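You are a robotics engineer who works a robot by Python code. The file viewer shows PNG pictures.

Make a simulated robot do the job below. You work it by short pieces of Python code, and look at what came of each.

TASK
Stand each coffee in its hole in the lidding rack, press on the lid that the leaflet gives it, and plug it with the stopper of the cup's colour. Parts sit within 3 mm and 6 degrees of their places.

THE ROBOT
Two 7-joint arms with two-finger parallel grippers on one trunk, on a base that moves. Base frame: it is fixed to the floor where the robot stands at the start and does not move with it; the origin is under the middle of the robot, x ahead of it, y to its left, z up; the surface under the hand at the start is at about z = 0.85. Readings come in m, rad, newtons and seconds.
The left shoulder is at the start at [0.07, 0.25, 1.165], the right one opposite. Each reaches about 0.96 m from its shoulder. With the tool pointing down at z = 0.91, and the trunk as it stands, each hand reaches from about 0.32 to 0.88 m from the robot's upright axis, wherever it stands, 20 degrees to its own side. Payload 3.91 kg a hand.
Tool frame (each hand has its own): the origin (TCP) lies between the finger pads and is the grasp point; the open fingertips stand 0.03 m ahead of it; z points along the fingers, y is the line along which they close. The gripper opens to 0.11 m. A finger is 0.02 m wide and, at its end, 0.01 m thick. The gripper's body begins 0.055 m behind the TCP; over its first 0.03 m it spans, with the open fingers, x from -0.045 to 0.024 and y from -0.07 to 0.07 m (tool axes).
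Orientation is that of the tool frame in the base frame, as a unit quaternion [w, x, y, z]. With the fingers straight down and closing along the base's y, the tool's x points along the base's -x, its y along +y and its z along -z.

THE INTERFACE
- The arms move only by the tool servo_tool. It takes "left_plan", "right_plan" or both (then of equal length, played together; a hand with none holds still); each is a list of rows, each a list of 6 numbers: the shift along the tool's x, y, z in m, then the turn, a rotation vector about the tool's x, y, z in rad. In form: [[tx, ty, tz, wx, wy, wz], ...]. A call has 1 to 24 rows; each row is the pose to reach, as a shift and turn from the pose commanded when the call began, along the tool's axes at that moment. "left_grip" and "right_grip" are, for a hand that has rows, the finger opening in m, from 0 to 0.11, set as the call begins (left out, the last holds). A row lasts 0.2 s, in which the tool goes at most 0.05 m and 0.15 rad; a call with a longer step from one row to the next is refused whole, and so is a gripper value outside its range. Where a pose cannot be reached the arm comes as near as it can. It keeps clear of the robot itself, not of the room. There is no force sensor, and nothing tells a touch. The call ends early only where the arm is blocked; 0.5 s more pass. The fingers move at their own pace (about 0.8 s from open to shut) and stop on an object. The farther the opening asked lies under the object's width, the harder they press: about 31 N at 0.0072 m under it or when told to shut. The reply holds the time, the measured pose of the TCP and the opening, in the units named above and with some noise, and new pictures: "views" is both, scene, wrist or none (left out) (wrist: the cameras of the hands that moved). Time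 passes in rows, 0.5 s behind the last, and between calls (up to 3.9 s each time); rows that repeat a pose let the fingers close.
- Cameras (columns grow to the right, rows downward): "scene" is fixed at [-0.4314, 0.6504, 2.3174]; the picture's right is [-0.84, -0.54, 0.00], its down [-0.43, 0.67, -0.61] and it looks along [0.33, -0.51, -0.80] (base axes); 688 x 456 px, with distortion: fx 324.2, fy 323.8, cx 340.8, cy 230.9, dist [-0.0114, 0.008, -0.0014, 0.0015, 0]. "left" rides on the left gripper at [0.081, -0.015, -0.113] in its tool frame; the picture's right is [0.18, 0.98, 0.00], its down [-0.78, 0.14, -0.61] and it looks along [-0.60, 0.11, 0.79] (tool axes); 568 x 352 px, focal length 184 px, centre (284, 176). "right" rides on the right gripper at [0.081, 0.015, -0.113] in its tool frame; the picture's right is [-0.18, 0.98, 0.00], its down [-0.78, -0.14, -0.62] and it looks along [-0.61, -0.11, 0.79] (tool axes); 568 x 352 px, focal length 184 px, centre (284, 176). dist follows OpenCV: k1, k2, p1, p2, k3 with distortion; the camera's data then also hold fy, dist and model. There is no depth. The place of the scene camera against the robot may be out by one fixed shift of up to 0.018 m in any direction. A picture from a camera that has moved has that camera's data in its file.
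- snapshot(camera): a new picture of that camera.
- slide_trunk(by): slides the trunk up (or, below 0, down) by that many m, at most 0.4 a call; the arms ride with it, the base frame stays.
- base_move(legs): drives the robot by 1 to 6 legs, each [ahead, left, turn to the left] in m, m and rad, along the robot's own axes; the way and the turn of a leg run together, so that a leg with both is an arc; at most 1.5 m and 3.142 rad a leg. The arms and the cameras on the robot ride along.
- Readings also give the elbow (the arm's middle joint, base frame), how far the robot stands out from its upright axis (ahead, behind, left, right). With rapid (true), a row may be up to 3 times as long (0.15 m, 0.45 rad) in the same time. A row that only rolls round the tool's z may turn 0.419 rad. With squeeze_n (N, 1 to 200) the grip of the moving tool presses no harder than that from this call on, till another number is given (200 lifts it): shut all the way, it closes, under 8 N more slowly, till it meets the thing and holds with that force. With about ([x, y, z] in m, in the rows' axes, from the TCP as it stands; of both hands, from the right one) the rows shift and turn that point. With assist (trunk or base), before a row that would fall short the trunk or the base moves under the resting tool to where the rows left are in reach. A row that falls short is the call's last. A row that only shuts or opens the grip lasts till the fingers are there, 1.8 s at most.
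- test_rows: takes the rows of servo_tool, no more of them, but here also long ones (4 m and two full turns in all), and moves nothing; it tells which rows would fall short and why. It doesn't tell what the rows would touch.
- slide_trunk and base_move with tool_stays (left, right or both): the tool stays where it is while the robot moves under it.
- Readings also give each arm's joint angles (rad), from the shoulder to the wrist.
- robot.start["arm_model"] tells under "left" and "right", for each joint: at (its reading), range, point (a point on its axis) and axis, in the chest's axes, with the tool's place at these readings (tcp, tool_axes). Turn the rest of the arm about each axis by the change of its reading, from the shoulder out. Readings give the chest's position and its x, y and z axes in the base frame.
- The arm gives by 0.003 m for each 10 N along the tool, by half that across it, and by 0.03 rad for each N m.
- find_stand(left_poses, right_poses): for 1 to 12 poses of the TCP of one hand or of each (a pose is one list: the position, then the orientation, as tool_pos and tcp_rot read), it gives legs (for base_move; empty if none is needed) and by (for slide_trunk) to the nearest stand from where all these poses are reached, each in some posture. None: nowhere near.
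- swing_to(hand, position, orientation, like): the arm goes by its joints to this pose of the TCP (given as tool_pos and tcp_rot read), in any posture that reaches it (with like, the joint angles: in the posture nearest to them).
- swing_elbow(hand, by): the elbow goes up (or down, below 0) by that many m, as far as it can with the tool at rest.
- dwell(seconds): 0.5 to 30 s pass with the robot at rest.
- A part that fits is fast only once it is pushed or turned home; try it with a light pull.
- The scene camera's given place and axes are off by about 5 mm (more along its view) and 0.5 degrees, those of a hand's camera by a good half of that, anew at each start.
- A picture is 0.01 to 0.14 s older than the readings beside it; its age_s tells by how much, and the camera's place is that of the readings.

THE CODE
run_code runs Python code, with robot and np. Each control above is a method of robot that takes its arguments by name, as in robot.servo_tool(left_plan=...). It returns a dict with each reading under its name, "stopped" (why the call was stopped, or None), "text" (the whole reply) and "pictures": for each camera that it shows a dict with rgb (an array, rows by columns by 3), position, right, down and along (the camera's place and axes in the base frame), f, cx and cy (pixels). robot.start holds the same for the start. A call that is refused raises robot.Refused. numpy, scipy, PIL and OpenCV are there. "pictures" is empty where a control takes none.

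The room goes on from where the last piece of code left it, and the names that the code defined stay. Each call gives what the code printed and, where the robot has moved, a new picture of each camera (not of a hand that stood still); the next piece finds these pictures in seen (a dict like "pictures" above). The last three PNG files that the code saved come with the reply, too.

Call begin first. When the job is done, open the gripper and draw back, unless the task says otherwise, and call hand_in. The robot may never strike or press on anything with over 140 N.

Request:
begin()

```text
The code runs in /workdir/runs/start0.
time_s: 0.0
left_tool_pos: [0.6345, 0.1978, 1.1264]
left_tcp_rot: [0.0, 0.0, 1.0, -0.001]
left_finger_gap: 0.1101
left_joint angles: [1.6, 0.604, -1.206, 1.531, -1.564, 1.951, -2.21]
left_elbow: [0.4097, 0.4601, 1.185]
right_tool_pos: [0.4422, -0.2355, 1.2073]
right_tcp_rot: [0.0, -0.001, 1.0, 0.0]
right_finger_gap: 0.11
right_joint angles: [1.805, 0.887, -1.159, 2.046, -1.136, 2.011, -1.852]
right_elbow: [0.3285, -0.5467, 1.236]
trunk travel left (down, up): [-0.6, 0.34]
robot x, y, heading: [-0.0003, -0.0025, 0.002]
stands out: [0.691, 0.29, 0.545, 0.628]
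chest position: [0.0051, 0.0003, 1.1635]
chest axes: [[1.0, 0.0, -0.004], [0.0, 1.0, 0.0003], [0.004, -0.0003, 1.0]]
at 0 s; pictures: scene, right, left
```

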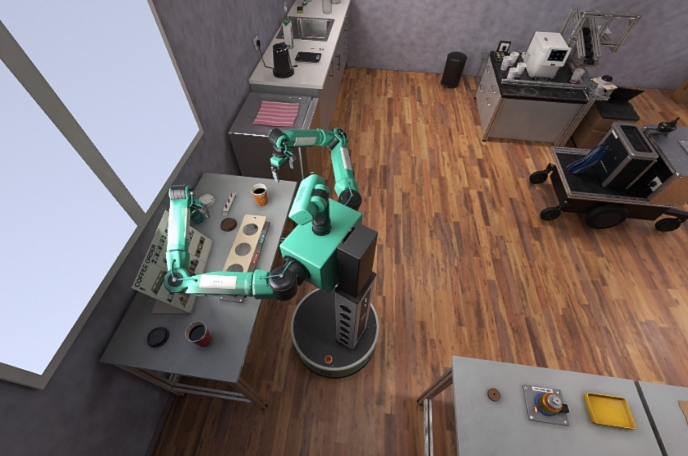

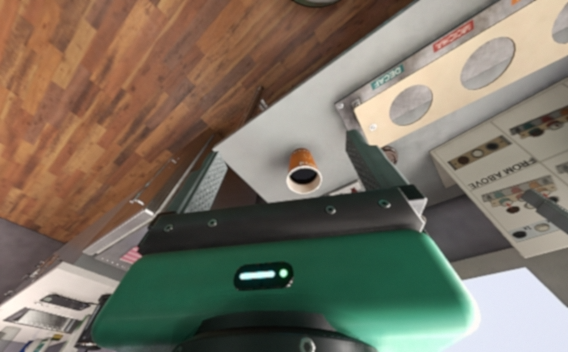

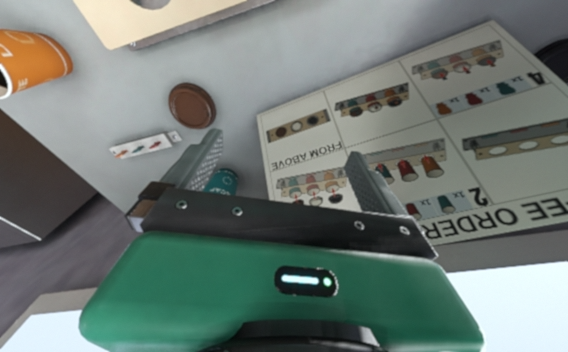

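```python
import cv2, json
from PIL import Image
print(robot.start.keys())
for k,v in robot.start.items():
    if k not in('pictures','text'): print(k,v)
P=robot.start['pictures']
for k,v in P.items(): print(k,{a:b for a,b in v.items() if a!='rgb'})
im=Image.fromarray(P['scene']['rgb']).crop((90,150,330,410)).resize((1200,1300),Image.LANCZOS); im.save('a.png')
Image.fromarray(P['left']['rgb']).rotate(180).resize((1704,1056),Image.LANCZOS).save('b.png')
Image.fromarray(P['right']['rgb']).rotate(180).resize((1704,1056),Image.LANCZOS).save('c.png')
```

```text
dict_keys(['stopped', 'text', 'time_s', 'left_tool_pos', 'left_tcp_rot', 'left_finger_gap', 'left_joint angles', 'left_elbow', 'right_tool_pos', 'right_tcp_rot', 'right_finger_gap', 'right_joint angles', 'right_elbow', 'trunk travel left (down, up)', 'robot x, y, heading', 'stands out', 'chest position', 'chest axes', 'pictures', 'arm_model'])
stopped None
time_s 0.0
left_tool_pos [0.6345, 0.1978, 1.1264]
left_tcp_rot [0.0, 0.0, 1.0, -0.001]
left_finger_gap 0.1101
left_joint angles [1.6, 0.604, -1.206, 1.531, -1.564, 1.951, -2.21]
left_elbow [0.4097, 0.4601, 1.185]
right_tool_pos [0.4422, -0.2355, 1.2073]
right_tcp_rot [0.0, -0.001, 1.0, 0.0]
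right_finger_gap 0.11
right_joint angles [1.805, 0.887, -1.159, 2.046, -1.136, 2.011, -1.852]
right_elbow [0.3285, -0.5467, 1.236]
trunk travel left (down, up) [-0.6, 0.34]
robot x, y, heading [-0.0003, -0.0025, 0.002]
stands out [0.691, 0.29, 0.545, 0.628]
chest position [0.0051, 0.0003, 1.1635]
chest axes [[1.0, 0.0, -0.004], [0.0, 1.0, 0.0003], [0.004, -0.0003, 1.0]]
arm_model {'left': {'at': [1.60082, 0.60406, -1.20637, 1.53048, -1.56329, 1.9511, -2.20959], 'range': [[-1.15192, 2.96706], [-0.40143, 2.56563], [-2.56563, 2.56563], [0.03491, 2.51327], [-2.86234, 2.86234], [-2.00713, 2.00713], [-3.00197, 3.00197]], 'point': [[0.0653, 0.1747, 0.0005], [0.0653, 0.2503, 0.0005], [0.164, 0.3185, 0.0039], [0.4047, 0.4622, 0.0191], [0.486, 0.3859, 0.0638], [0.6246, 0.1984, 0.1582], [0.625, 0.1984, 0.1032]], 'axis': [[0.0, -1.0, 0.0003], [-0.034, 0.0003, 0.9994], [-0.8225, -0.568, -0.0278], [0.2341, -0.2936, -0.9268], [-0.5511, 0.7453, -0.3753], [0.8027, 0.5964, 0.0057], [-0.0072, 0.0001, 1.0]], 'slides': [False, False, False, False, False, False, False], 'tcp': [0.626, 0.1984, -0.0318], 'tool_axes': [[-1.0, -0.0002, -0.0072], [-0.0002, 1.0, -0.0001], [0.0072, -0.0001, -1.0]]}, 'right': {'at': [1.80397, 0.88628, -1.15803, 2.04622, -1.13621, 2.00992, -1.85179], 'range': [[-1.15192, 2.96706], [-0.40143, 2.56563], [-2.56563, 2.56563], [0.03491, 2.51327], [-2.86234, 2.86234], [-2.00713, 2.00713], [-3.00197, 3.00197]], 'point': [[0.0653, -0.1741, 0.0006], [0.0653, -0.2497, 0.0007], [0.1391, -0.3426, 0.0185], [0.3231, -0.548, 0.0713], [0.3688, -0.4535, 0.1295], [0.4313, -0.2346, 0.2369], [0.4317, -0.2347, 0.1819]], 'axis': [[0.0, -1.0, 0.0003], [0.2349, -0.0003, -0.972], [0.6146, -0.7747, 0.1487], [-0.5172, -0.2534, 0.8175], [0.2482, 0.8697, 0.4266], [-0.9607, 0.2775, -0.0068], [0.007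, -0.0004, -1.0]], 'slides': [False, False, False, False, False, False, False], 'tcp': [0.4326, -0.2347, 0.0469], 'tool_axes': [[-1.0, 0.0001, -0.007], [0.0001, 1.0, -0.0004], [0.007, -0.0004, -1.0]]}}
scene {'position': array([-0.4314,  0.6504,  2.3174]), 'right': array([-0.844 , -0.5364,  0.    ]), 'down': array([-0.4267,  0.6714, -0.6059]), 'along': array([ 0.325 , -0.5114, -0.7955]), 'f': 324.2, 'cx': 340.8, 'cy': 230.9, 'fy': 323.8, 'dist': array([-0.0114,  0.008 , -0.0014,  0.0015,  0.    ]), 'model': 'radial', 'age_s': 0.047}
right {'position': array([ 0.3625, -0.2206,  1.3195]), 'right': array([ 1.781e-01,  9.840e-01, -2.000e-04]), 'down': array([ 0.7771, -0.1406,  0.6135]), 'along': array([ 0.6036, -0.1094, -0.7896]), 'f': 183.5, 'cx': 284.0, 'cy': 176.0, 'age_s': 0.041}
left {'position': array([0.5552, 0.183 , 1.2394]), 'right': array([-0.1784,  0.984 ,  0.0031]), 'down': array([0.7772, 0.139 , 0.6137]), 'along': array([ 0.6034,  0.1119, -0.7895]), 'f': 183.5, 'cx': 284.0, 'cy': 176.0, 'age_s': 0.02}
at 0 s; pictures: a.png, b.png, c.png
```

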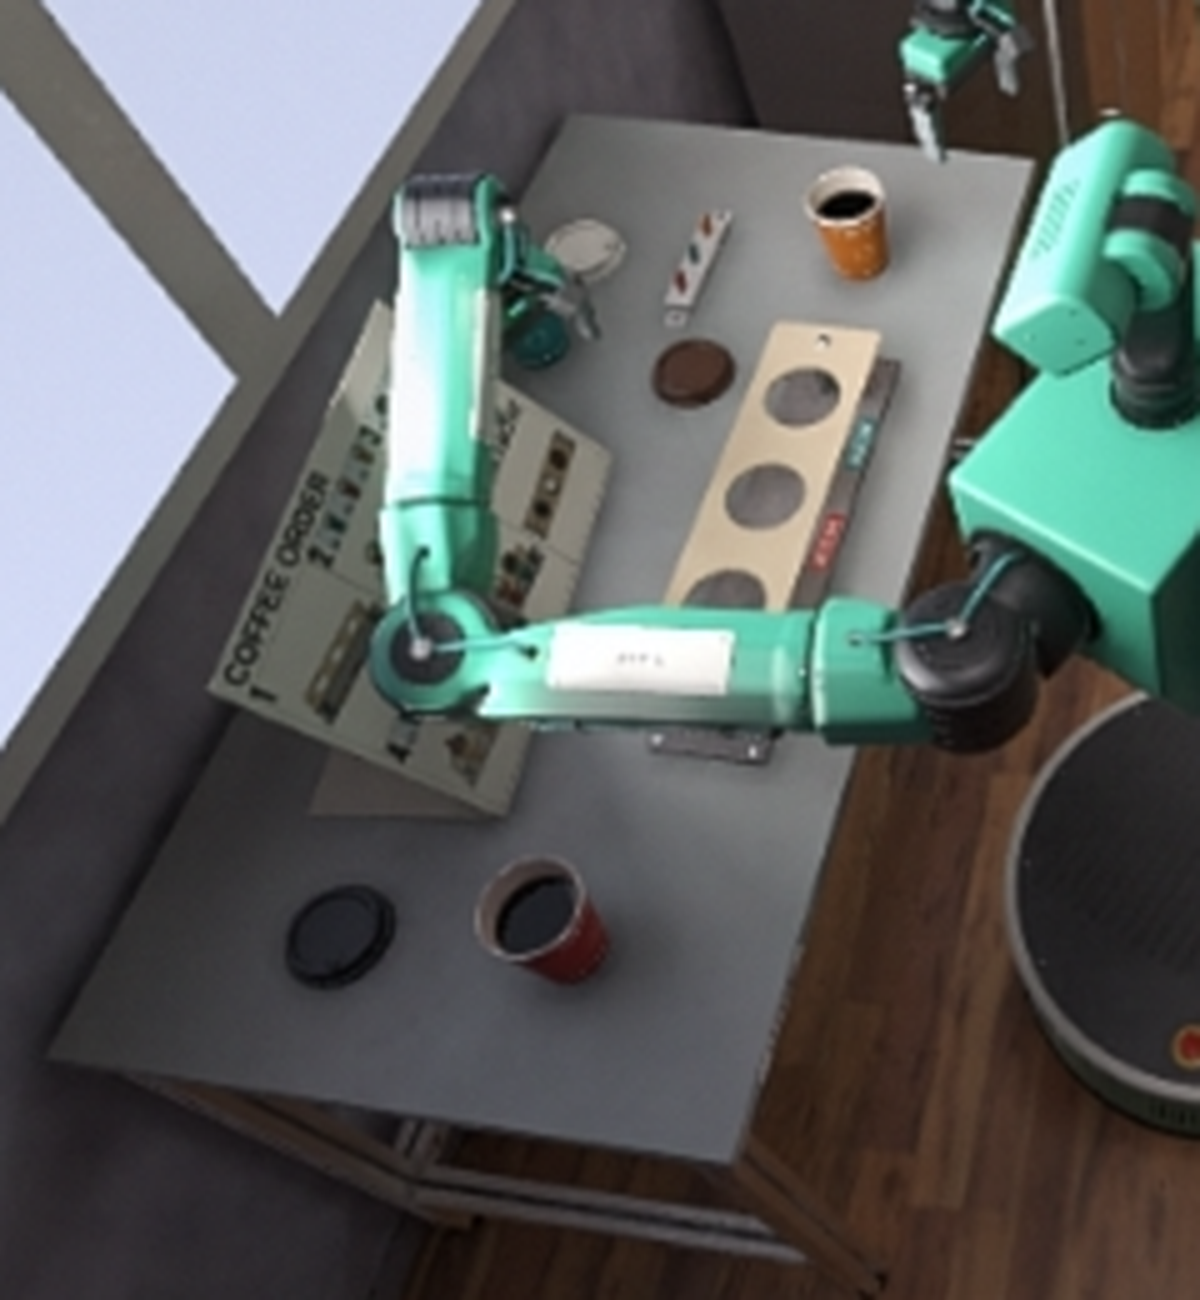

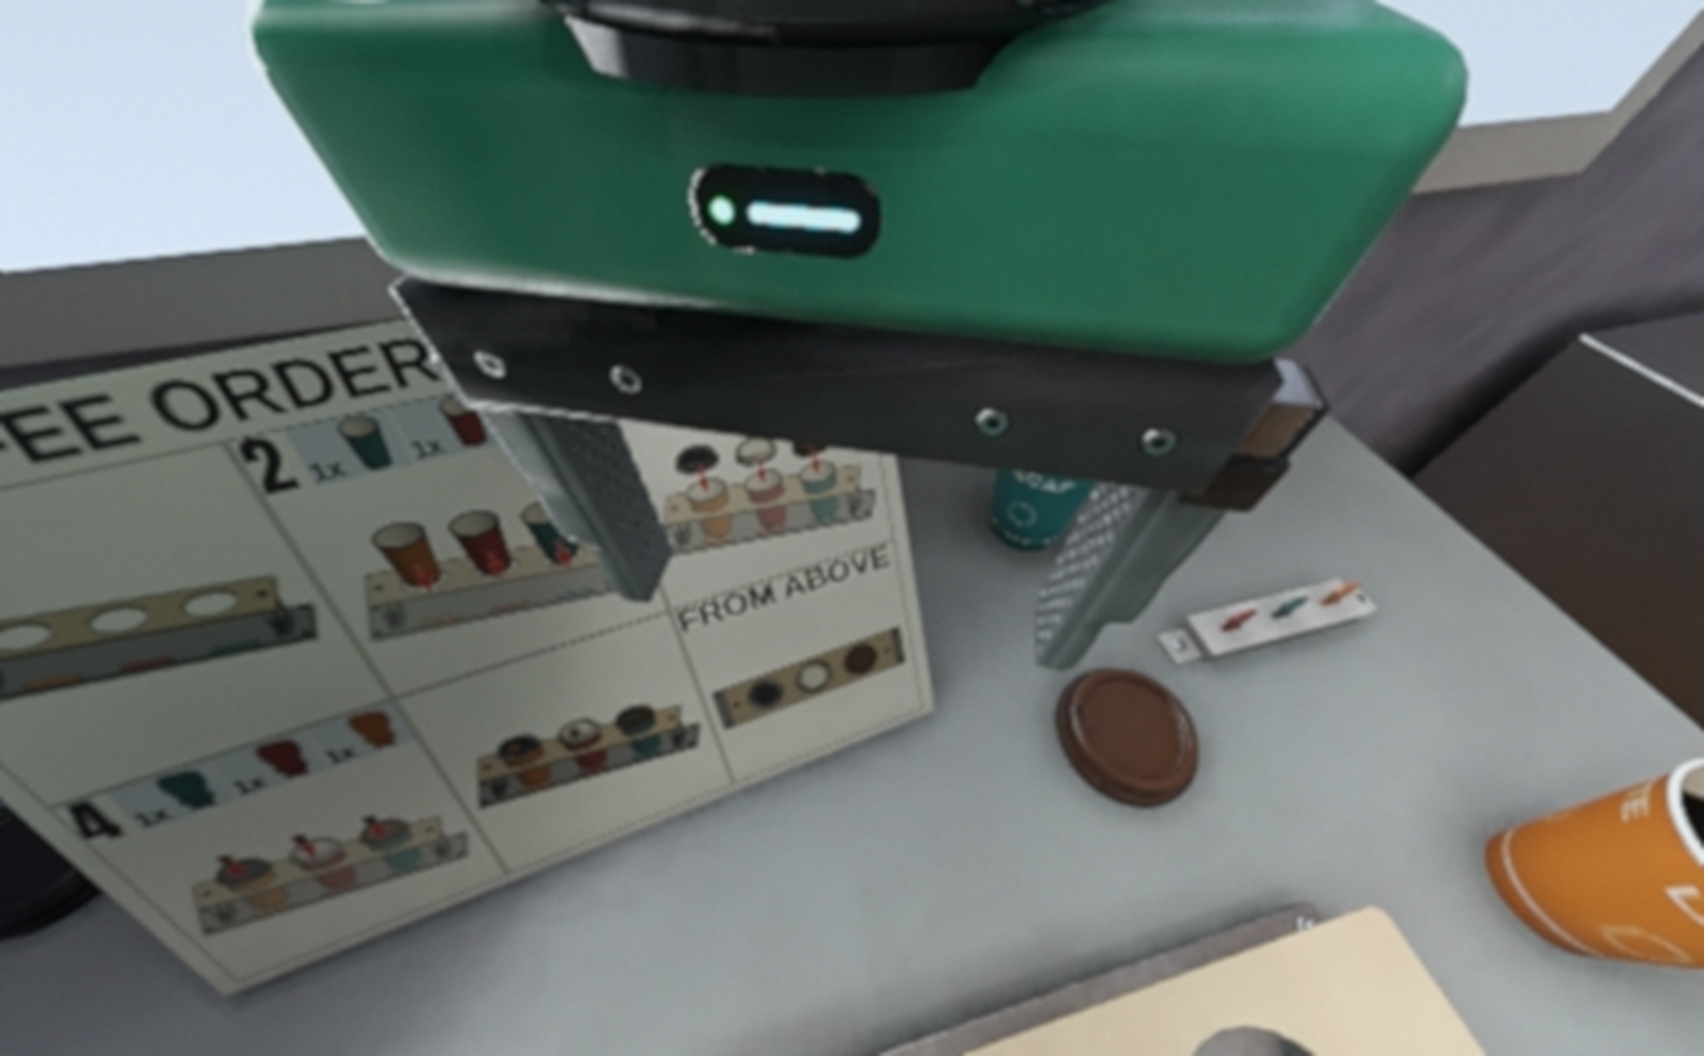

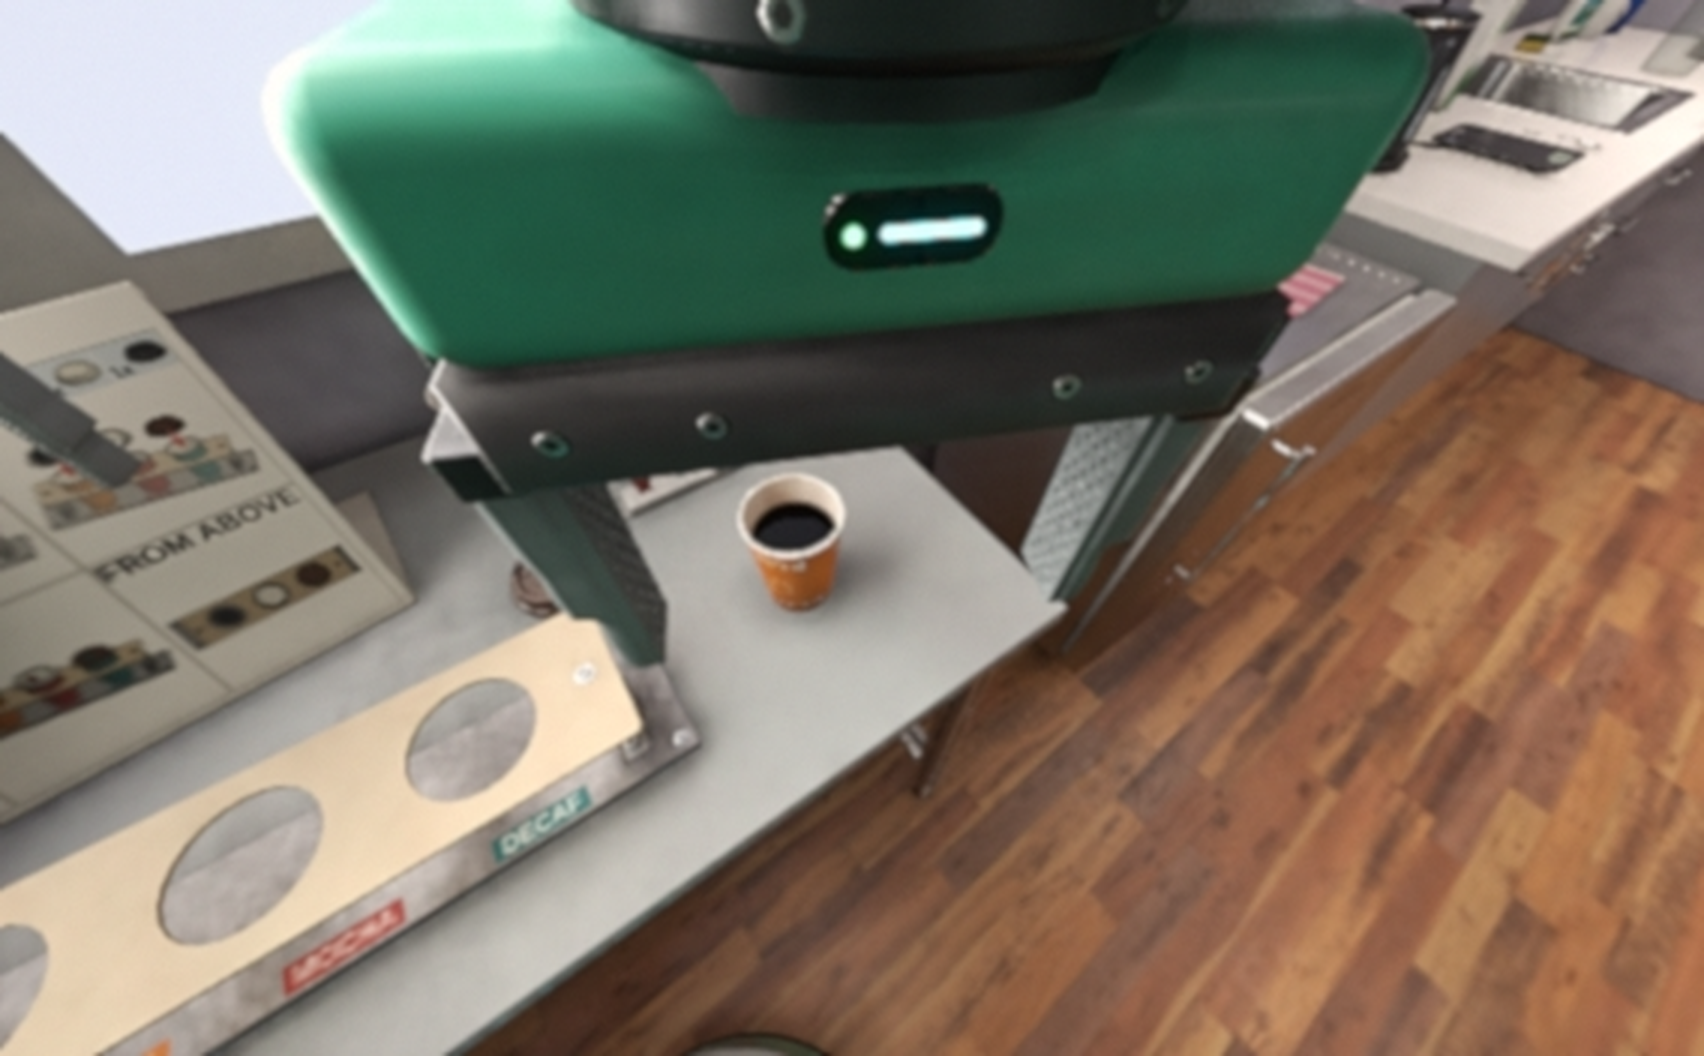

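```python
from scipy.spatial.transform import Rotation as Rot, Slerp
np.set_printoptions(precision=4,suppress=True)
def q2R(q): return Rot.from_quat([q[1],q[2],q[3],q[0]]).as_matrix()
def R2q(R):
    q=Rot.from_matrix(R).as_quat(); return [q[3],q[0],q[1],q[2]]
def ray(c,u,v):
    if 'dist' in c:
        K=np.array([[c['f'],0,c['cx']],[0,c['fy'],c['cy']],[0,0,1]])
        x,y=cv2.undistortPoints(np.array([[[u,v]]],float),K,np.array(c['dist']))[0,0]
    else:
        x=(u-c['cx'])/c['f'];y=(v-c['cy'])/c['f']
    d=x*np.array(c['right'])+y*np.array(c['down'])+np.array(c['along'])
    return np.array(c['position']),d/np.linalg.norm(d)
def atz(c,u,v,z):
    o,d=ray(c,u,v); return o+d*(z-o[2])/d[2]
def proj(c,p):
    p=np.atleast_2d(p)-np.array(c['position'])
    M=np.array([c['right'],c['down'],c['along']])
    q=p@M.T
    if 'dist' in c:
        K=np.array([[c['f'],0,c['cx']],[0,c['fy'],c['cy']],[0,0,1]])
        return cv2.projectPoints(q,np.zeros(3),np.zeros(3),K,np.array(c['dist']))[0][:,0]
    return np.c_[c['cx']+c['f']*q[:,0]/q[:,2],c['cy']+c['f']*q[:,1]/q[:,2]]
def tri(obs):
    A=np.zeros((3,3));b=np.zeros(3)
    for c,u,v in obs:
        o,d=ray(c,u,v);M=np.eye(3)-np.outer(d,d);A+=M;b+=M@o
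    p=np.linalg.solve(A,b)
    return p,[ (proj(c,p)[0]-[u,v]).round(1) for c,u,v in obs]
S0=P['scene'];L0=P['left'];R0=P['right']
def sc(u,v): return (90+u/5,150+v/5)
def wc(u,v): return (568-u/3,352-v/3)
for n,(u,v),z in [('tc1',(570,117),.85),('tc2',(1035,160),.85),('tc3',(735,1163),.85),('tc4',(50,1055),.85),('orange base',(860,255),.85),('red base',(570,945),.85),('teal base',(540,345),.85),('black',(340,937),.86),('brown',(693,372),.86),('white',(585,250),.86),('stop',(697,255),.87),('h3',(802,396),.91),('h2',(765,496),.91),('h1',(725,605),.91),('leaf br',(612,455),.85),('leaf bl',(505,815),.85)]:
    print(n,atz(S0,*sc(u,v),z))
print('brown',tri([(S0,*sc(693,372)),(L0,*wc(1127,735))]))
print('leaf br',tri([(S0,*sc(612,455)),(L0,*wc(935,710)),(R0,*wc(413,601))]))
print('leaf bl',tri([(S0,*sc(505,815)),(L0,*wc(228,995))]))
print('leaf tr',tri([(S0,*sc(382,300)),(R0,*wc(130,283))]))
print('hole3',tri([(S0,*sc(802,396)),(R0,*wc(472,740))]))
print('hole2',tri([(S0,*sc(765,496)),(R0,*wc(243,862))]))
print('orange rim',tri([(S0,*sc(846,196)),(R0,*wc(791,517))]))
print('tc2',tri([(S0,*sc(1035,160)),(R0,*wc(1066,607))]))
```

```text
tc1 [ 1.1864 -0.2107  0.85  ]
tc2 [ 0.6182 -0.4757  0.85  ]
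tc3 [0.106  0.6205 0.85  ]
tc4 [0.6738 0.8802 0.85  ]
orange base [ 0.6994 -0.2282  0.85  ]
red base [0.3617 0.5649 0.85  ]
teal base [0.923  0.0834 0.85  ]
black [0.5382 0.6736 0.86  ]
brown [0.7339 0.0204 0.86  ]
white [ 0.9817 -0.0477  0.86  ]
stop [ 0.8509 -0.1102  0.87  ]
h3 [0.5686 0.0021 0.91  ]
h2 [0.5116 0.1229 0.91  ]
h1 [0.4547 0.2426 0.91  ]
leaf br [0.7341 0.1513 0.85  ]
leaf bl [0.5081 0.5101 0.85  ]
brown (array([0.6753, 0.0528, 0.9331]), [array([-0.1,  0.1]), array([-0.5, -0. ])])
leaf br (array([0.7082, 0.1527, 0.8595]), [array([2.6, 1.2]), array([0.1, 4.8]), array([1.9, 1.5])])
leaf bl (array([0.4876, 0.5065, 0.8685]), [array([2.1, 0. ]), array([1.6, 5.9])])
leaf tr (array([0.8472, 0.2326, 1.1137]), [array([0.6, 1.1]), array([0.2, 2.8])])
hole3 (array([0.5327, 0.0162, 0.9406]), [array([2. , 1.1]), array([1.8, 5.5])])
hole2 (array([0.4796, 0.1335, 0.9404]), [array([1.8, 0.9]), array([1.6, 5.4])])
orange rim (array([ 0.6767, -0.222 ,  0.9567]), [array([1.5, 1.6]), array([0.7, 4.7])])
tc2 (array([ 0.5602, -0.4272,  0.9224]), [array([ 1.5, -0.3]), array([3.7, 1.8])])
at 0 s; pictures: none, as the robot has not moved
```

```python
ST=dict(robot.start)
def upd(r):
    global ST
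    for k,v in r.items():
        if k not in('pictures',): ST[k]=v
    if r.get('stopped'): print('STOPPED:',r['stopped'])
    return r
def pose(h): return np.array(ST[h+'_tool_pos']),q2R(ST[h+'_tcp_rot'])
def Rz(a): return Rot.from_euler('z',a,degrees=True).as_matrix()
def Ry(a): return Rot.from_euler('y',a,degrees=True).as_matrix()
def Rx(a): return Rot.from_euler('x',a,degrees=True).as_matrix()
RD=np.diag([-1.,1,-1])
def ori(yaw,pitch=0,roll=0):
    # yaw: heading of hand (tool -x), pitch: fingers tilt forward from straight down
    return Rz(yaw)@Ry(-pitch)@Rx(roll)@RD
def rows_to(h,p,R,v=0.04,w=0.12,smooth=True,frm=None):
    p0,R0=frm or pose(h)
    d=R0.T@(np.array(p)-p0); rv=Rot.from_matrix(R0.T@R).as_rotvec()
    k=1.5 if smooth else 1
    n=int(max(1,np.ceil(k*np.linalg.norm(d)/v),np.ceil(k*np.linalg.norm(rv)/w)))
    s=np.arange(1,n+1)/n
    if smooth: s=3*s**2-2*s**3
    return [list(np.r_[d*t,rv*t]) for t in s]
def rebase(rows,base):
    Rb=Rot.from_rotvec(base[3:]).as_matrix()
    return [list(np.r_[Rb.T@(np.array(r[:3])-base[:3]),Rot.from_matrix(Rb.T@Rot.from_rotvec(r[3:]).as_matrix()).as_rotvec()]) for r in rows]
def play(h,rows,grip=None,views=None,**kw):
    r=None
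    while rows:
        a={h+'_plan':[[float(x) for x in q] for q in rows[:24]]}
        if grip is not None: a[h+'_grip']=grip
        if views and len(rows)<=24: a['views']=views
        r=upd(robot.servo_tool(**a,**kw))
        if r.get('stopped'): return r
        rows=rebase(rows[24:],np.array(rows[23])) if len(rows)>24 else []
    return r
def move(h,p,R=None,grip=None,v=0.045,w=0.14,fix=0,**kw):
    if R is None: R=pose(h)[1]
    r=play(h,rows_to(h,p,R,v,w),grip,**kw)
    for i in range(fix):
        if r.get('stopped'): break
        e=err(h,p,R)
        if np.linalg.norm(e[:3])<0.0004 and np.linalg.norm(e[3:])<0.004: break
        r=play(h,rows_to(h,p,R,v,w))
    return r
def err(h,p,R):
    p0,R0=pose(h); return np.r_[p0-np.array(p),Rot.from_matrix(R0@R.T).as_rotvec()]
def test(h,p,R):
    rows=rows_to(h,p,R,smooth=False,v=0.1,w=0.3)
    return robot.test_rows(**{h+'_plan':[[float(x) for x in q] for q in rows]})['text']
def snap(c):
    r=robot.snapshot(camera=c); upd(r); return r['pictures'][c]
def show(c,name,box=None,s=3,rot=False,gam=1):
    im=c['rgb'] if isinstance(c,dict) else c
    if gam!=1: im=(255*(im/255.)**gam).astype(np.uint8)
    im=Image.fromarray(im)
    if box: im=im.crop(box)
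    im=im.resize((int(im.width*s),int(im.height*s)),Image.BICUBIC)
    if rot: im=im.rotate(180)
    im.save(name)
CAMP={'left':np.array([0.081,-0.015,-0.113]),'right':np.array([0.081,0.015,-0.113])}
Rl=ori(25,42)
pl=np.array([0.47,0.25,1.14])-Rl@CAMP['left']
print(pl); print(test('left',pl,Rl))
```

```text
[0.5867 0.321  1.1102]
every row is in reach
at 0 s; pictures: scene
```

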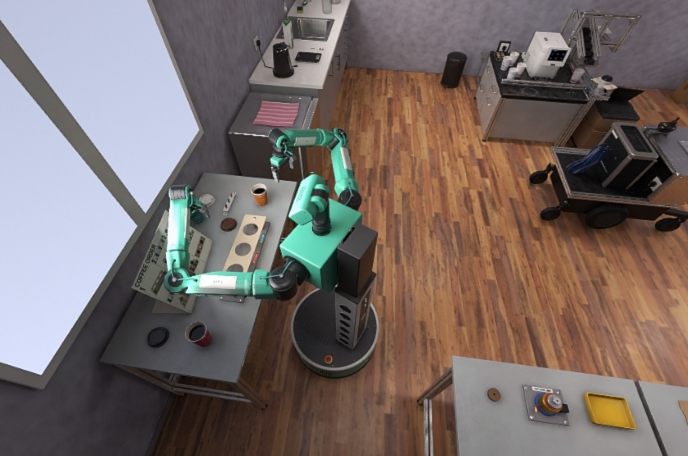

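```python
Rl=ori(30,42)
pl=np.array([0.47,0.25,1.14])-Rl@CAMP['left']
r=move('left',pl,Rl); print(r['text']); print(err('left',pl,Rl))
L1=snap('left'); show(L1,'a.png',(60,0,508,220),4,True,0.8)
```

```text
time_s: 3.0
left_tool_pos: [0.5809, 0.3306, 1.1127]
left_tcp_rot: [0.345, -0.239, 0.903, 0.094]
left_finger_gap: 0.1101
left_joint angles: [1.684, 1.042, -1.429, 2.136, -2.14, 1.742, -1.644]
left_elbow: [0.2849, 0.585, 1.189]
right_tool_pos: [0.4417, -0.2348, 1.2072]
right_tcp_rot: [0.0, -0.001, 1.0, 0.0]
right_finger_gap: 0.11
right_joint angles: [1.806, 0.881, -1.152, 2.039, -1.133, 2.018, -1.852]
right_elbow: [0.3286, -0.5472, 1.2312]
left joints allow a turn about the tool's z of: [1.396, -4.887]
trunk travel left (down, up): [-0.6, 0.34]
robot x, y, heading: [-0.0003, -0.0025, 0.002]
stands out: [0.636, 0.29, 0.659, 0.627]
chest position: [0.0034, -0.0004, 1.161]
chest axes: [[1.0, 0.0, -0.0034], [0.0, 1.0, -0.0002], [0.0034, 0.0002, 1.0]]
[ 0.0008 -0.0003  0.0025  0.0033  0.004  -0.0043]
at 3 s; pictures: scene, left, a.png
```

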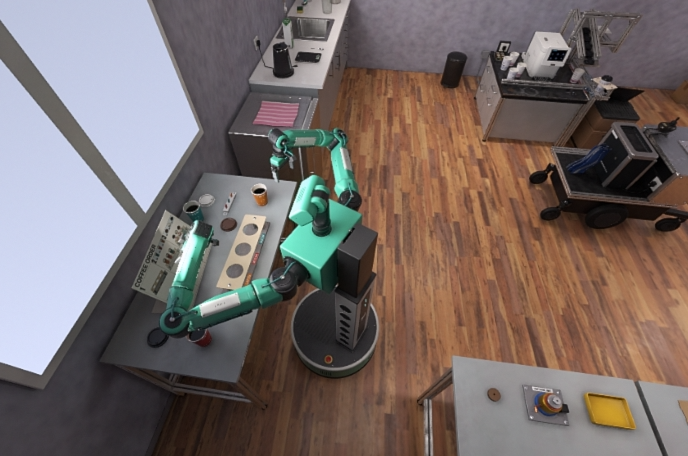

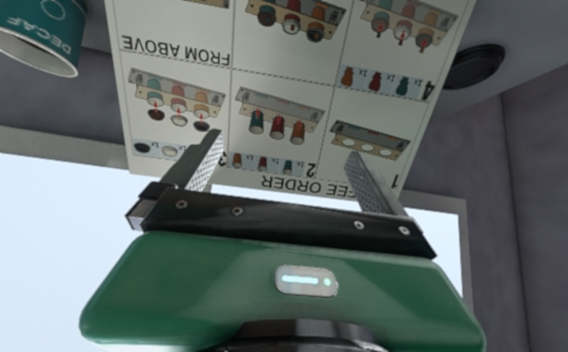

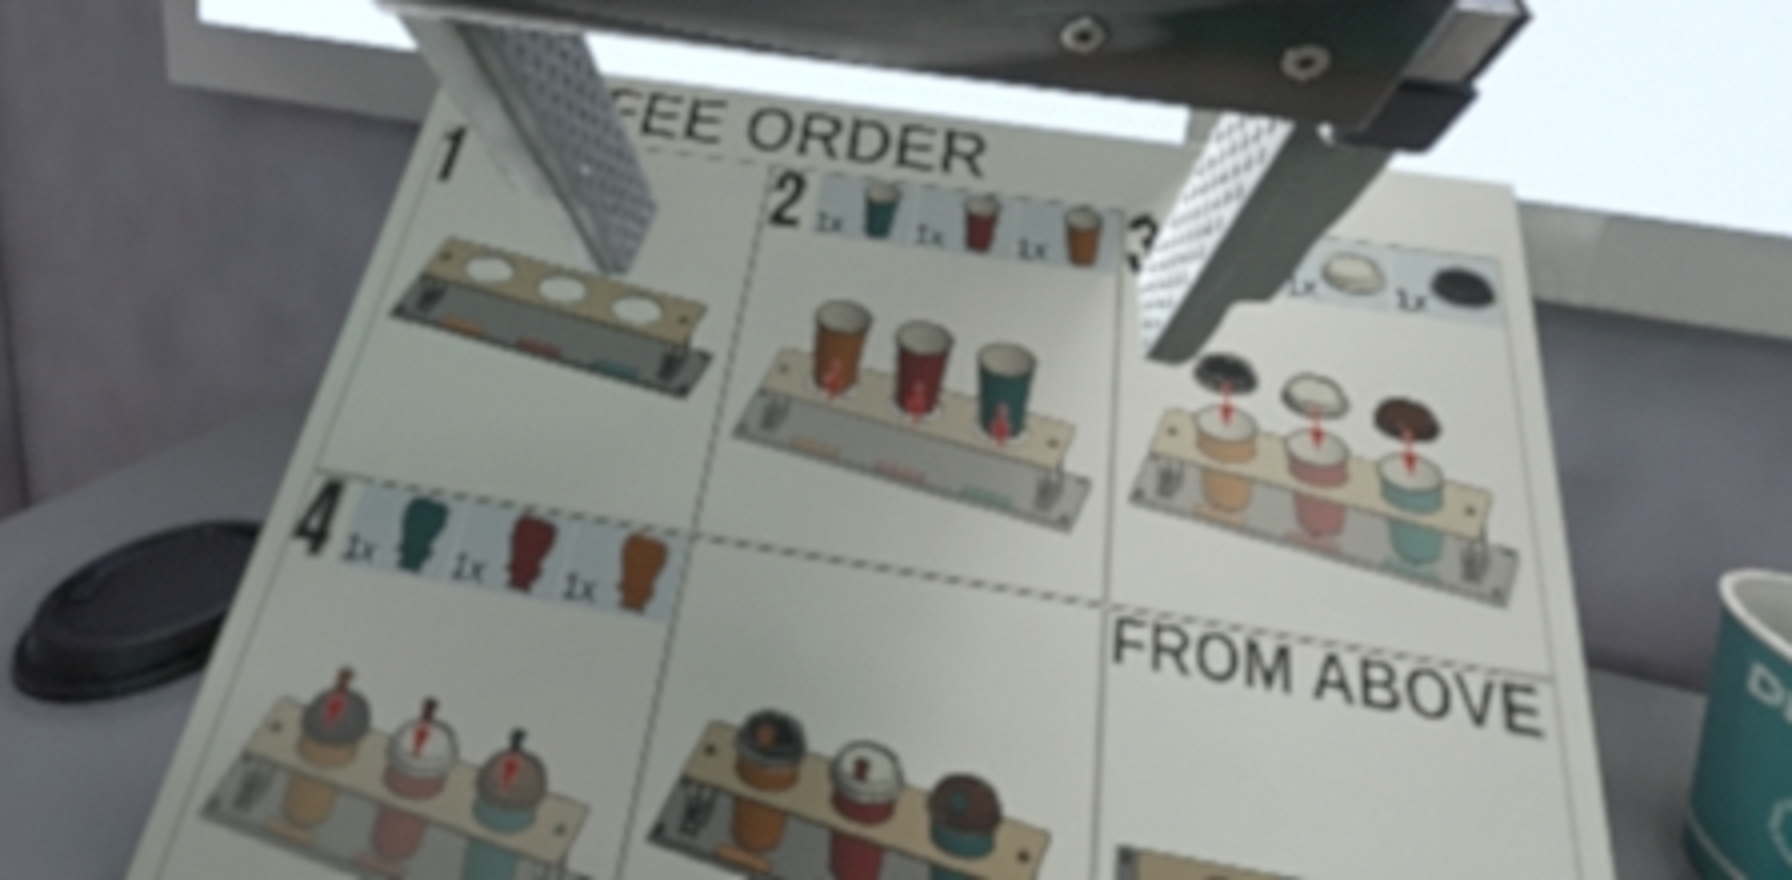

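```python
def c1(u,v): return (508-u/4-0.5,220-v/4-0.5)
def wc(u,v): return (568-u/3-.5,352-v/3-.5)
for n,a,b in [('F',(1115,665),(683,628)),('E',(1540,735),(888,567)),('x1',(685,535),(392,695)),('x2',(1108,605),(667,611)),('2',(787,200),(268,465)),('4',(315,520),(92,822))]:
    print(n,tri([(L1,*c1(*a)),(L0,*wc(*b))]))
```

```text
F (array([0.6797, 0.3001, 0.961 ]), [array([1. , 1.5]), array([-0.9, -0.6])])
E (array([0.7381, 0.1945, 0.9662]), [array([-0.2, -0.2]), array([0.1, 0.1])])
x1 (array([0.6153, 0.4278, 0.9695]), [array([0.4, 0.7]), array([-0.8, -0.2])])
x2 (array([0.6803, 0.3053, 0.9782]), [array([0.8, 1.1]), array([-0.8, -0.4])])
2 (array([0.669 , 0.4469, 1.0762]), [array([0.4, 0.5]), array([-1.1, -0.3])])
4 (array([0.5408, 0.5329, 0.9574]), [array([0.8, 1. ]), array([-2. ,  0.2])])
at 3 s; pictures: none, as the robot has not moved
```

```python
Rl=ori(28,33)
cam=np.array([0.535,0.175,1.06])
pl=cam-Rl@CAMP['left']
n=np.array([-0.78,-0.415,0.47]);p0=np.array([0.68,0.305,0.978])
print(pl,[(pl+Rl@np.array([0,y,0.03])-p0)@n for y in(-.06,.06)],(pl+Rl@np.array([-0.045,0,-0.055])-p0)@n)
print(test('left',pl,Rl))
r=move('left',pl,Rl); print(err('left',pl,Rl))
ims=[snap('left') for i in range(4)]
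L2=ims[0]; L2['rgb']=np.mean([i['rgb'] for i in ims],0).astype(np.uint8)
show(L2,'a.png',(170,0,470,150),6,True,0.8)
```

```text
[0.6423 0.249  1.0093] [np.float64(0.04113543607388279), np.float64(0.04110718422626764)] 0.09370315484997578
every row is in reach
[-0.0032  0.0009 -0.0006 -0.0033 -0.0044  0.0094]
at 5 s; pictures: scene, left, a.png
```

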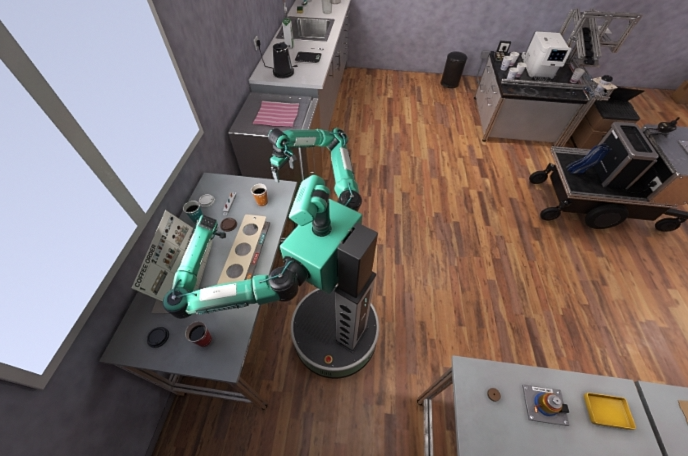

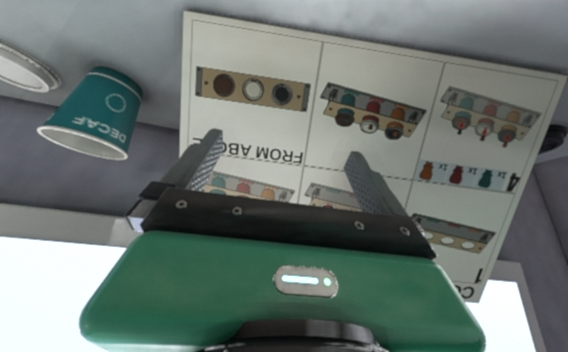

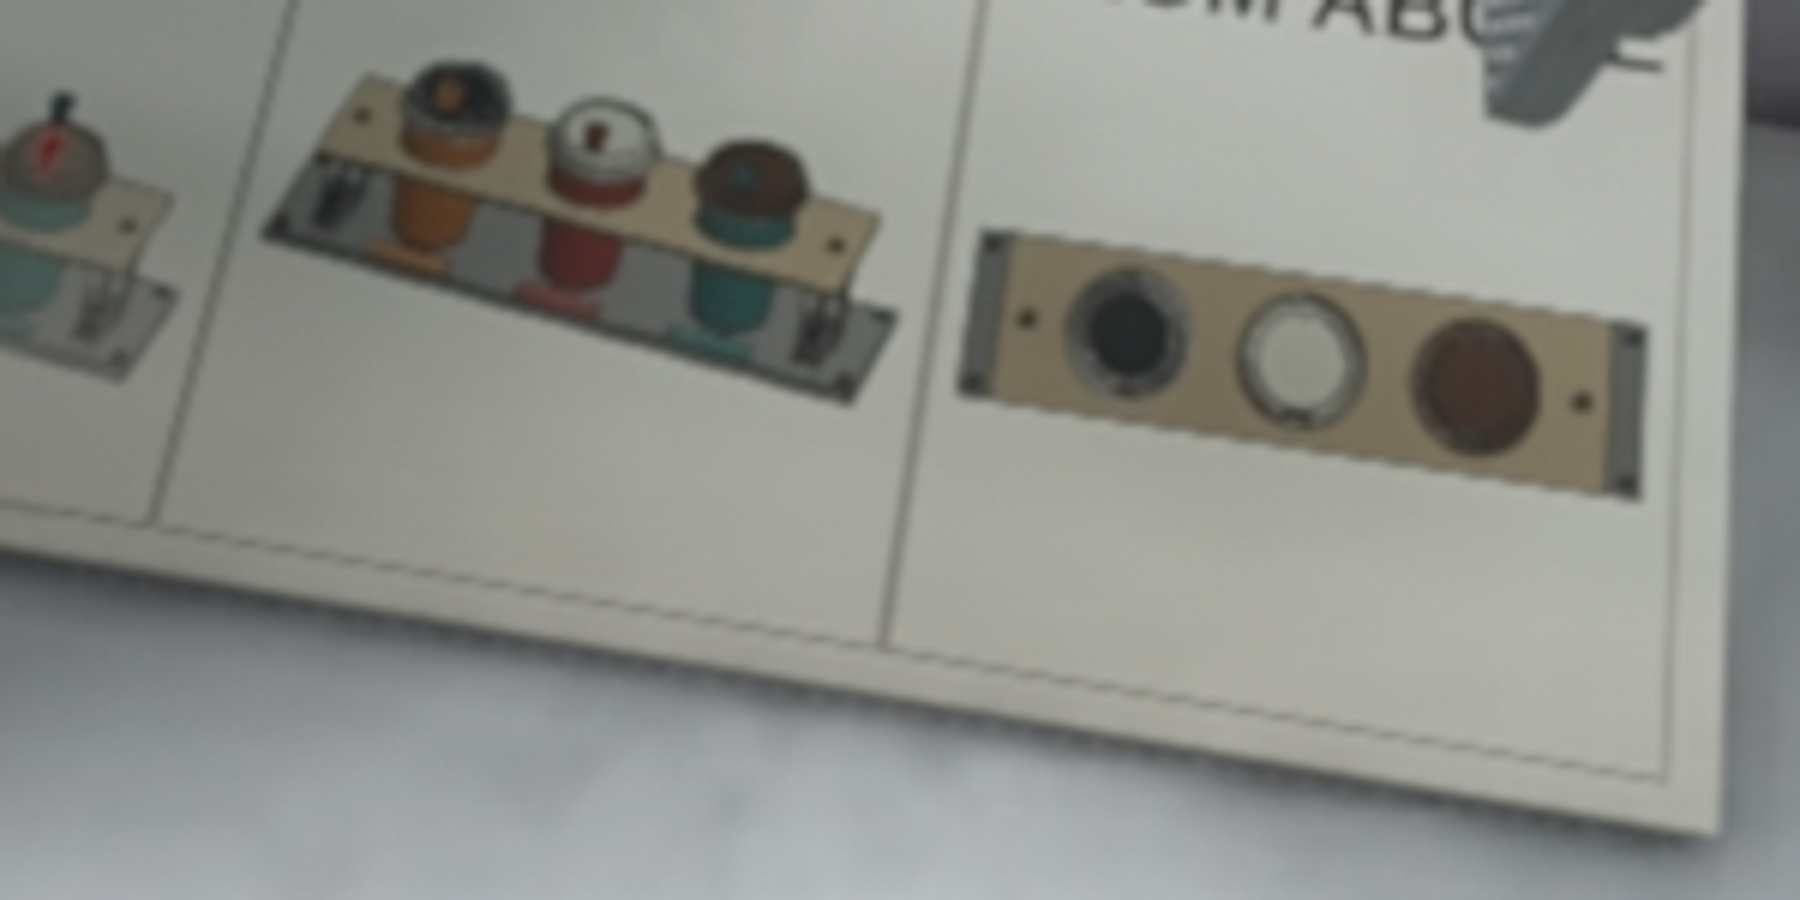

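```python
r=move('left',[0.52,0.22,1.2],ori(10,0)); 
r=upd(robot.base_move(legs=[[0,0,0.43]])); print(r['text'])
show(r['pictures']['scene'],'a.png',(90,150,400,420),4)
```

```text
time_s: 8.3
left_tool_pos: [0.3813, 0.4191, 1.2008]
left_tcp_rot: [0.0, -0.298, 0.955, 0.0]
left_finger_gap: 0.1101
left_joint angles: [2.012, 0.812, -1.536, 1.833, -1.178, 1.824, -1.892]
left_elbow: [0.0822, 0.6187, 1.29]
right_tool_pos: [0.5001, -0.0291, 1.2075]
right_tcp_rot: [-0.001, -0.214, 0.977, 0.0]
right_finger_gap: 0.11
right_joint angles: [1.798, 0.887, -1.155, 2.047, -1.14, 2.011, -1.852]
right_elbow: [0.5292, -0.3603, 1.2387]
trunk travel left (down, up): [-0.602, 0.338]
robot x, y, heading: [0.002, 0.0015, 0.433]
stands out: [0.574, 0.29, 0.598, 0.629]
chest position: [0.0043, 0.0013, 1.1663]
chest axes: [[0.9083, 0.4183, -0.0036], [-0.4183, 0.9083, 0.0007], [0.0036, 0.0009, 1.0]]
at 8 s; pictures: scene, right, left, a.png
```

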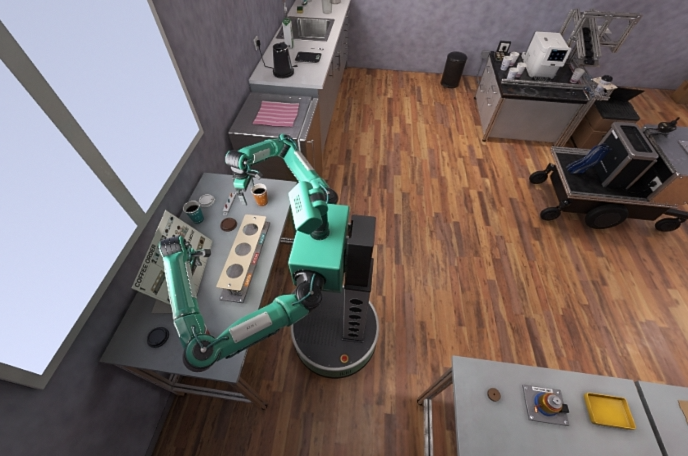

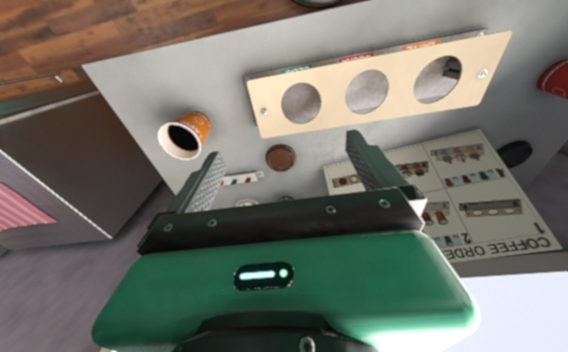

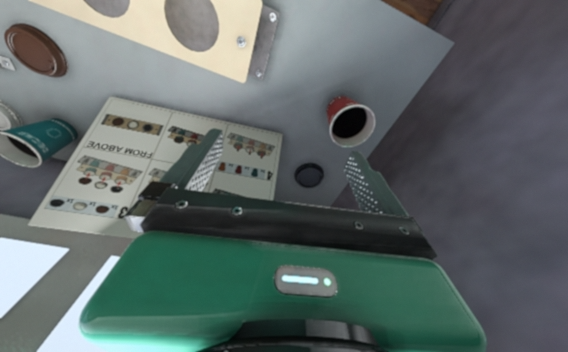

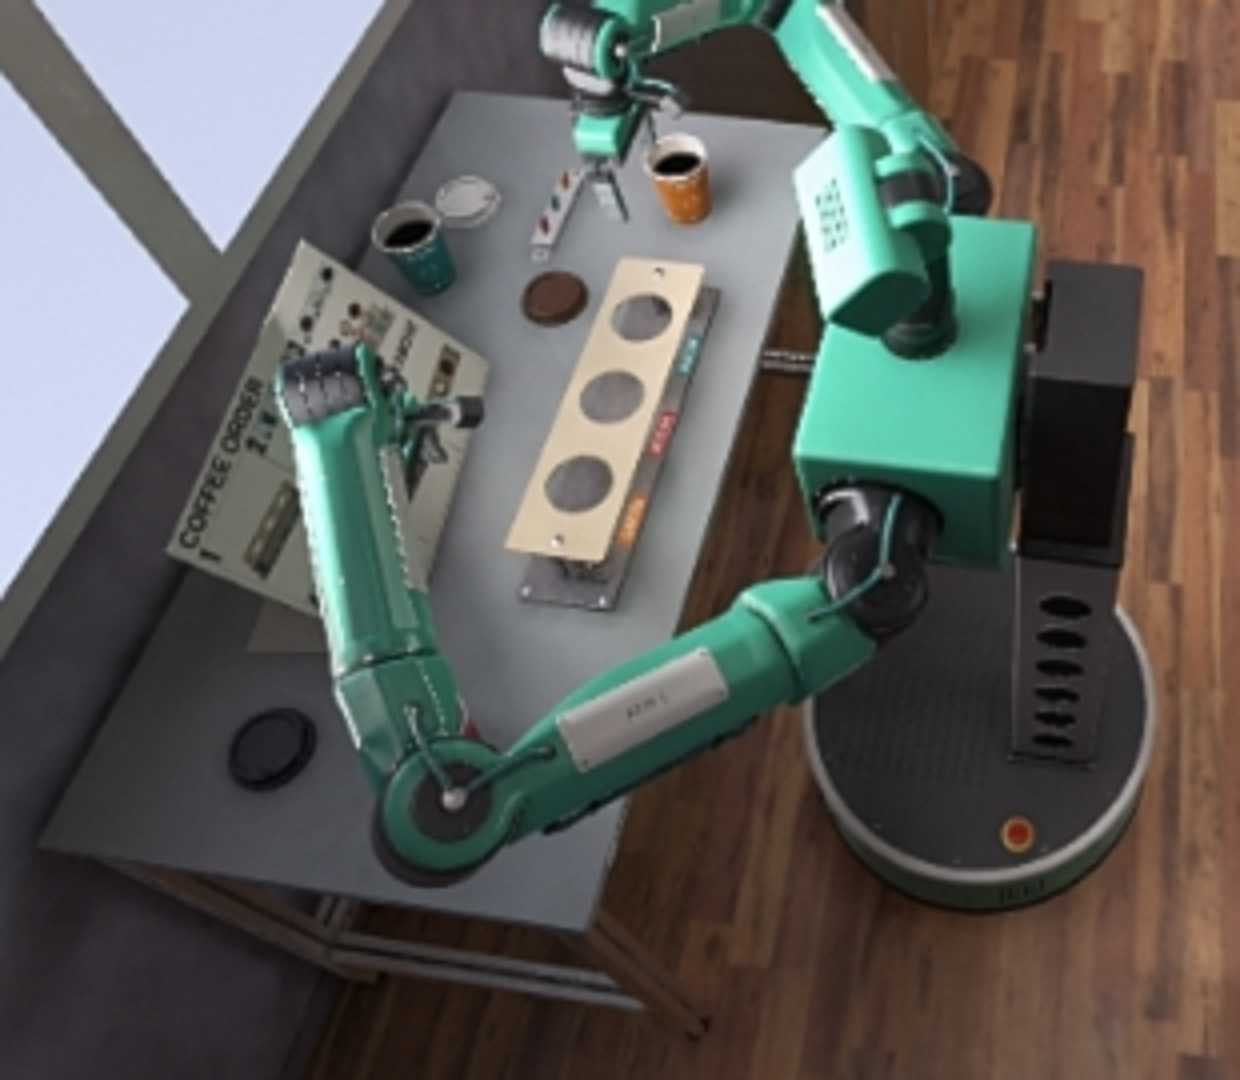

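```python
TY=25.0
def T(a,b,z): return Rz(TY)@np.array([a,b,z])
def Ti(p): return Rz(-TY)@np.array(p)
V={}
def view(h,name,n=3):
    ims=[];ps=[];qs=[]
    for i in range(n):
        ims.append(snap(h)); ps.append(ST[h+'_tool_pos']); qs.append(ST[h+'_tcp_rot'])
    c=dict(ims[-1]); c['rgb']=np.mean([i['rgb'] for i in ims],0).round().astype(np.uint8)
    for k in('position','right','down','along'): c[k]=np.mean([i[k] for i in ims],0)
    c['h']=h; c['tp']=np.mean(ps,0); c['tR']=Rot.from_matrix([q2R(q) for q in qs]).mean().as_matrix()
    c['spread']=np.ptp(ps,axis=0); c['gap']=ST[h+'_finger_gap']
    V[name]=c; return c
def lookpose(h,target,yaw,pitch=0,dist=0.22,ang=18):
    R=ori(yaw,pitch)
    d=R@np.array([-np.sin(np.radians(ang)),0,np.cos(np.radians(ang))])
    cam=np.array(target)-d*dist
    return cam-R@CAMP[h],R
def sheet(names,fn,box=(0,0,568,200),s=1.5,cols=2):
    ims=[Image.fromarray(V[n]['rgb'] if isinstance(n,str) else n).crop(box) for n in names]
    w,hh=int(ims[0].width*s),int(ims[0].height*s)
    S=Image.new('RGB',(w*cols,hh*((len(ims)+cols-1)//cols)))
    for i,m in enumerate(ims): S.paste(m.resize((w,hh),Image.BICUBIC),((i%cols)*w,(i//cols)*hh))
    S.save(fn)
r=move('left',T(0.45,0.36,1.2),ori(25))
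H=[T(0.495,0.05,0.94),T(0.495,-0.08,0.94),T(0.495,-0.21,0.94)]
p,R=lookpose('right',H[1],25,0,0.24)
r=move('right',p,R); print(r['text'])
c=view('right','r0'); print(c['spread'],c['tp'],c['position'],c['tR'].T@(c['position']-c['tp']))
for y in(-65,-20,70,115):
    p,R=lookpose('right',T(0.495,-0.145,0.94),y,0,0.24); print(y,test('right',p,R))
show(c,'a.png',(0,0,568,200),3)
```

```text
time_s: 12.7
left_tool_pos: [0.2544, 0.5163, 1.2]
left_tcp_rot: [0.001, -0.216, 0.976, 0.0]
left_finger_gap: 0.1101
left_joint angles: [2.028, 1.199, -1.47, 2.009, -1.18, 1.962, -2.241]
left_elbow: [-0.0605, 0.6496, 1.244]
right_tool_pos: [0.4965, 0.1262, 1.0556]
right_tcp_rot: [-0.001, -0.214, 0.977, 0.0]
right_finger_gap: 0.11
right_joint angles: [1.717, 0.578, -1.529, 1.953, -1.414, 1.637, -1.759]
right_elbow: [0.5604, -0.2398, 1.2205]
right joints allow a turn about the tool's z of: [5.236, -1.222]
trunk travel left (down, up): [-0.602, 0.338]
robot x, y, heading: [0.002, 0.0015, 0.433]
stands out: [0.55, 0.29, 0.692, 0.518]
chest position: [0.0033, 0.0031, 1.168]
chest axes: [[0.9087, 0.4175, -0.0035], [-0.4175, 0.9087, -0.0009], [0.0028, 0.0023, 1.0]]
[0. 0. 0.] [0.4965 0.1262 1.0556] [0.4192 0.1073 1.1677] [ 0.0783  0.0152 -0.1119]
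-65 every row is in reach
-20 every row is in reach
70 every row is in reach
115 right hand would fall short: row 5, 6 (row 5: joint 7 at its end (1 is at the shoulder); short by 0.003 m and 0.105 rad; another posture of the arm reaches the last pose; with assist the robot looks for a place from which the rows are in reach)
at 13 s; pictures: scene, right, left, a.png
```

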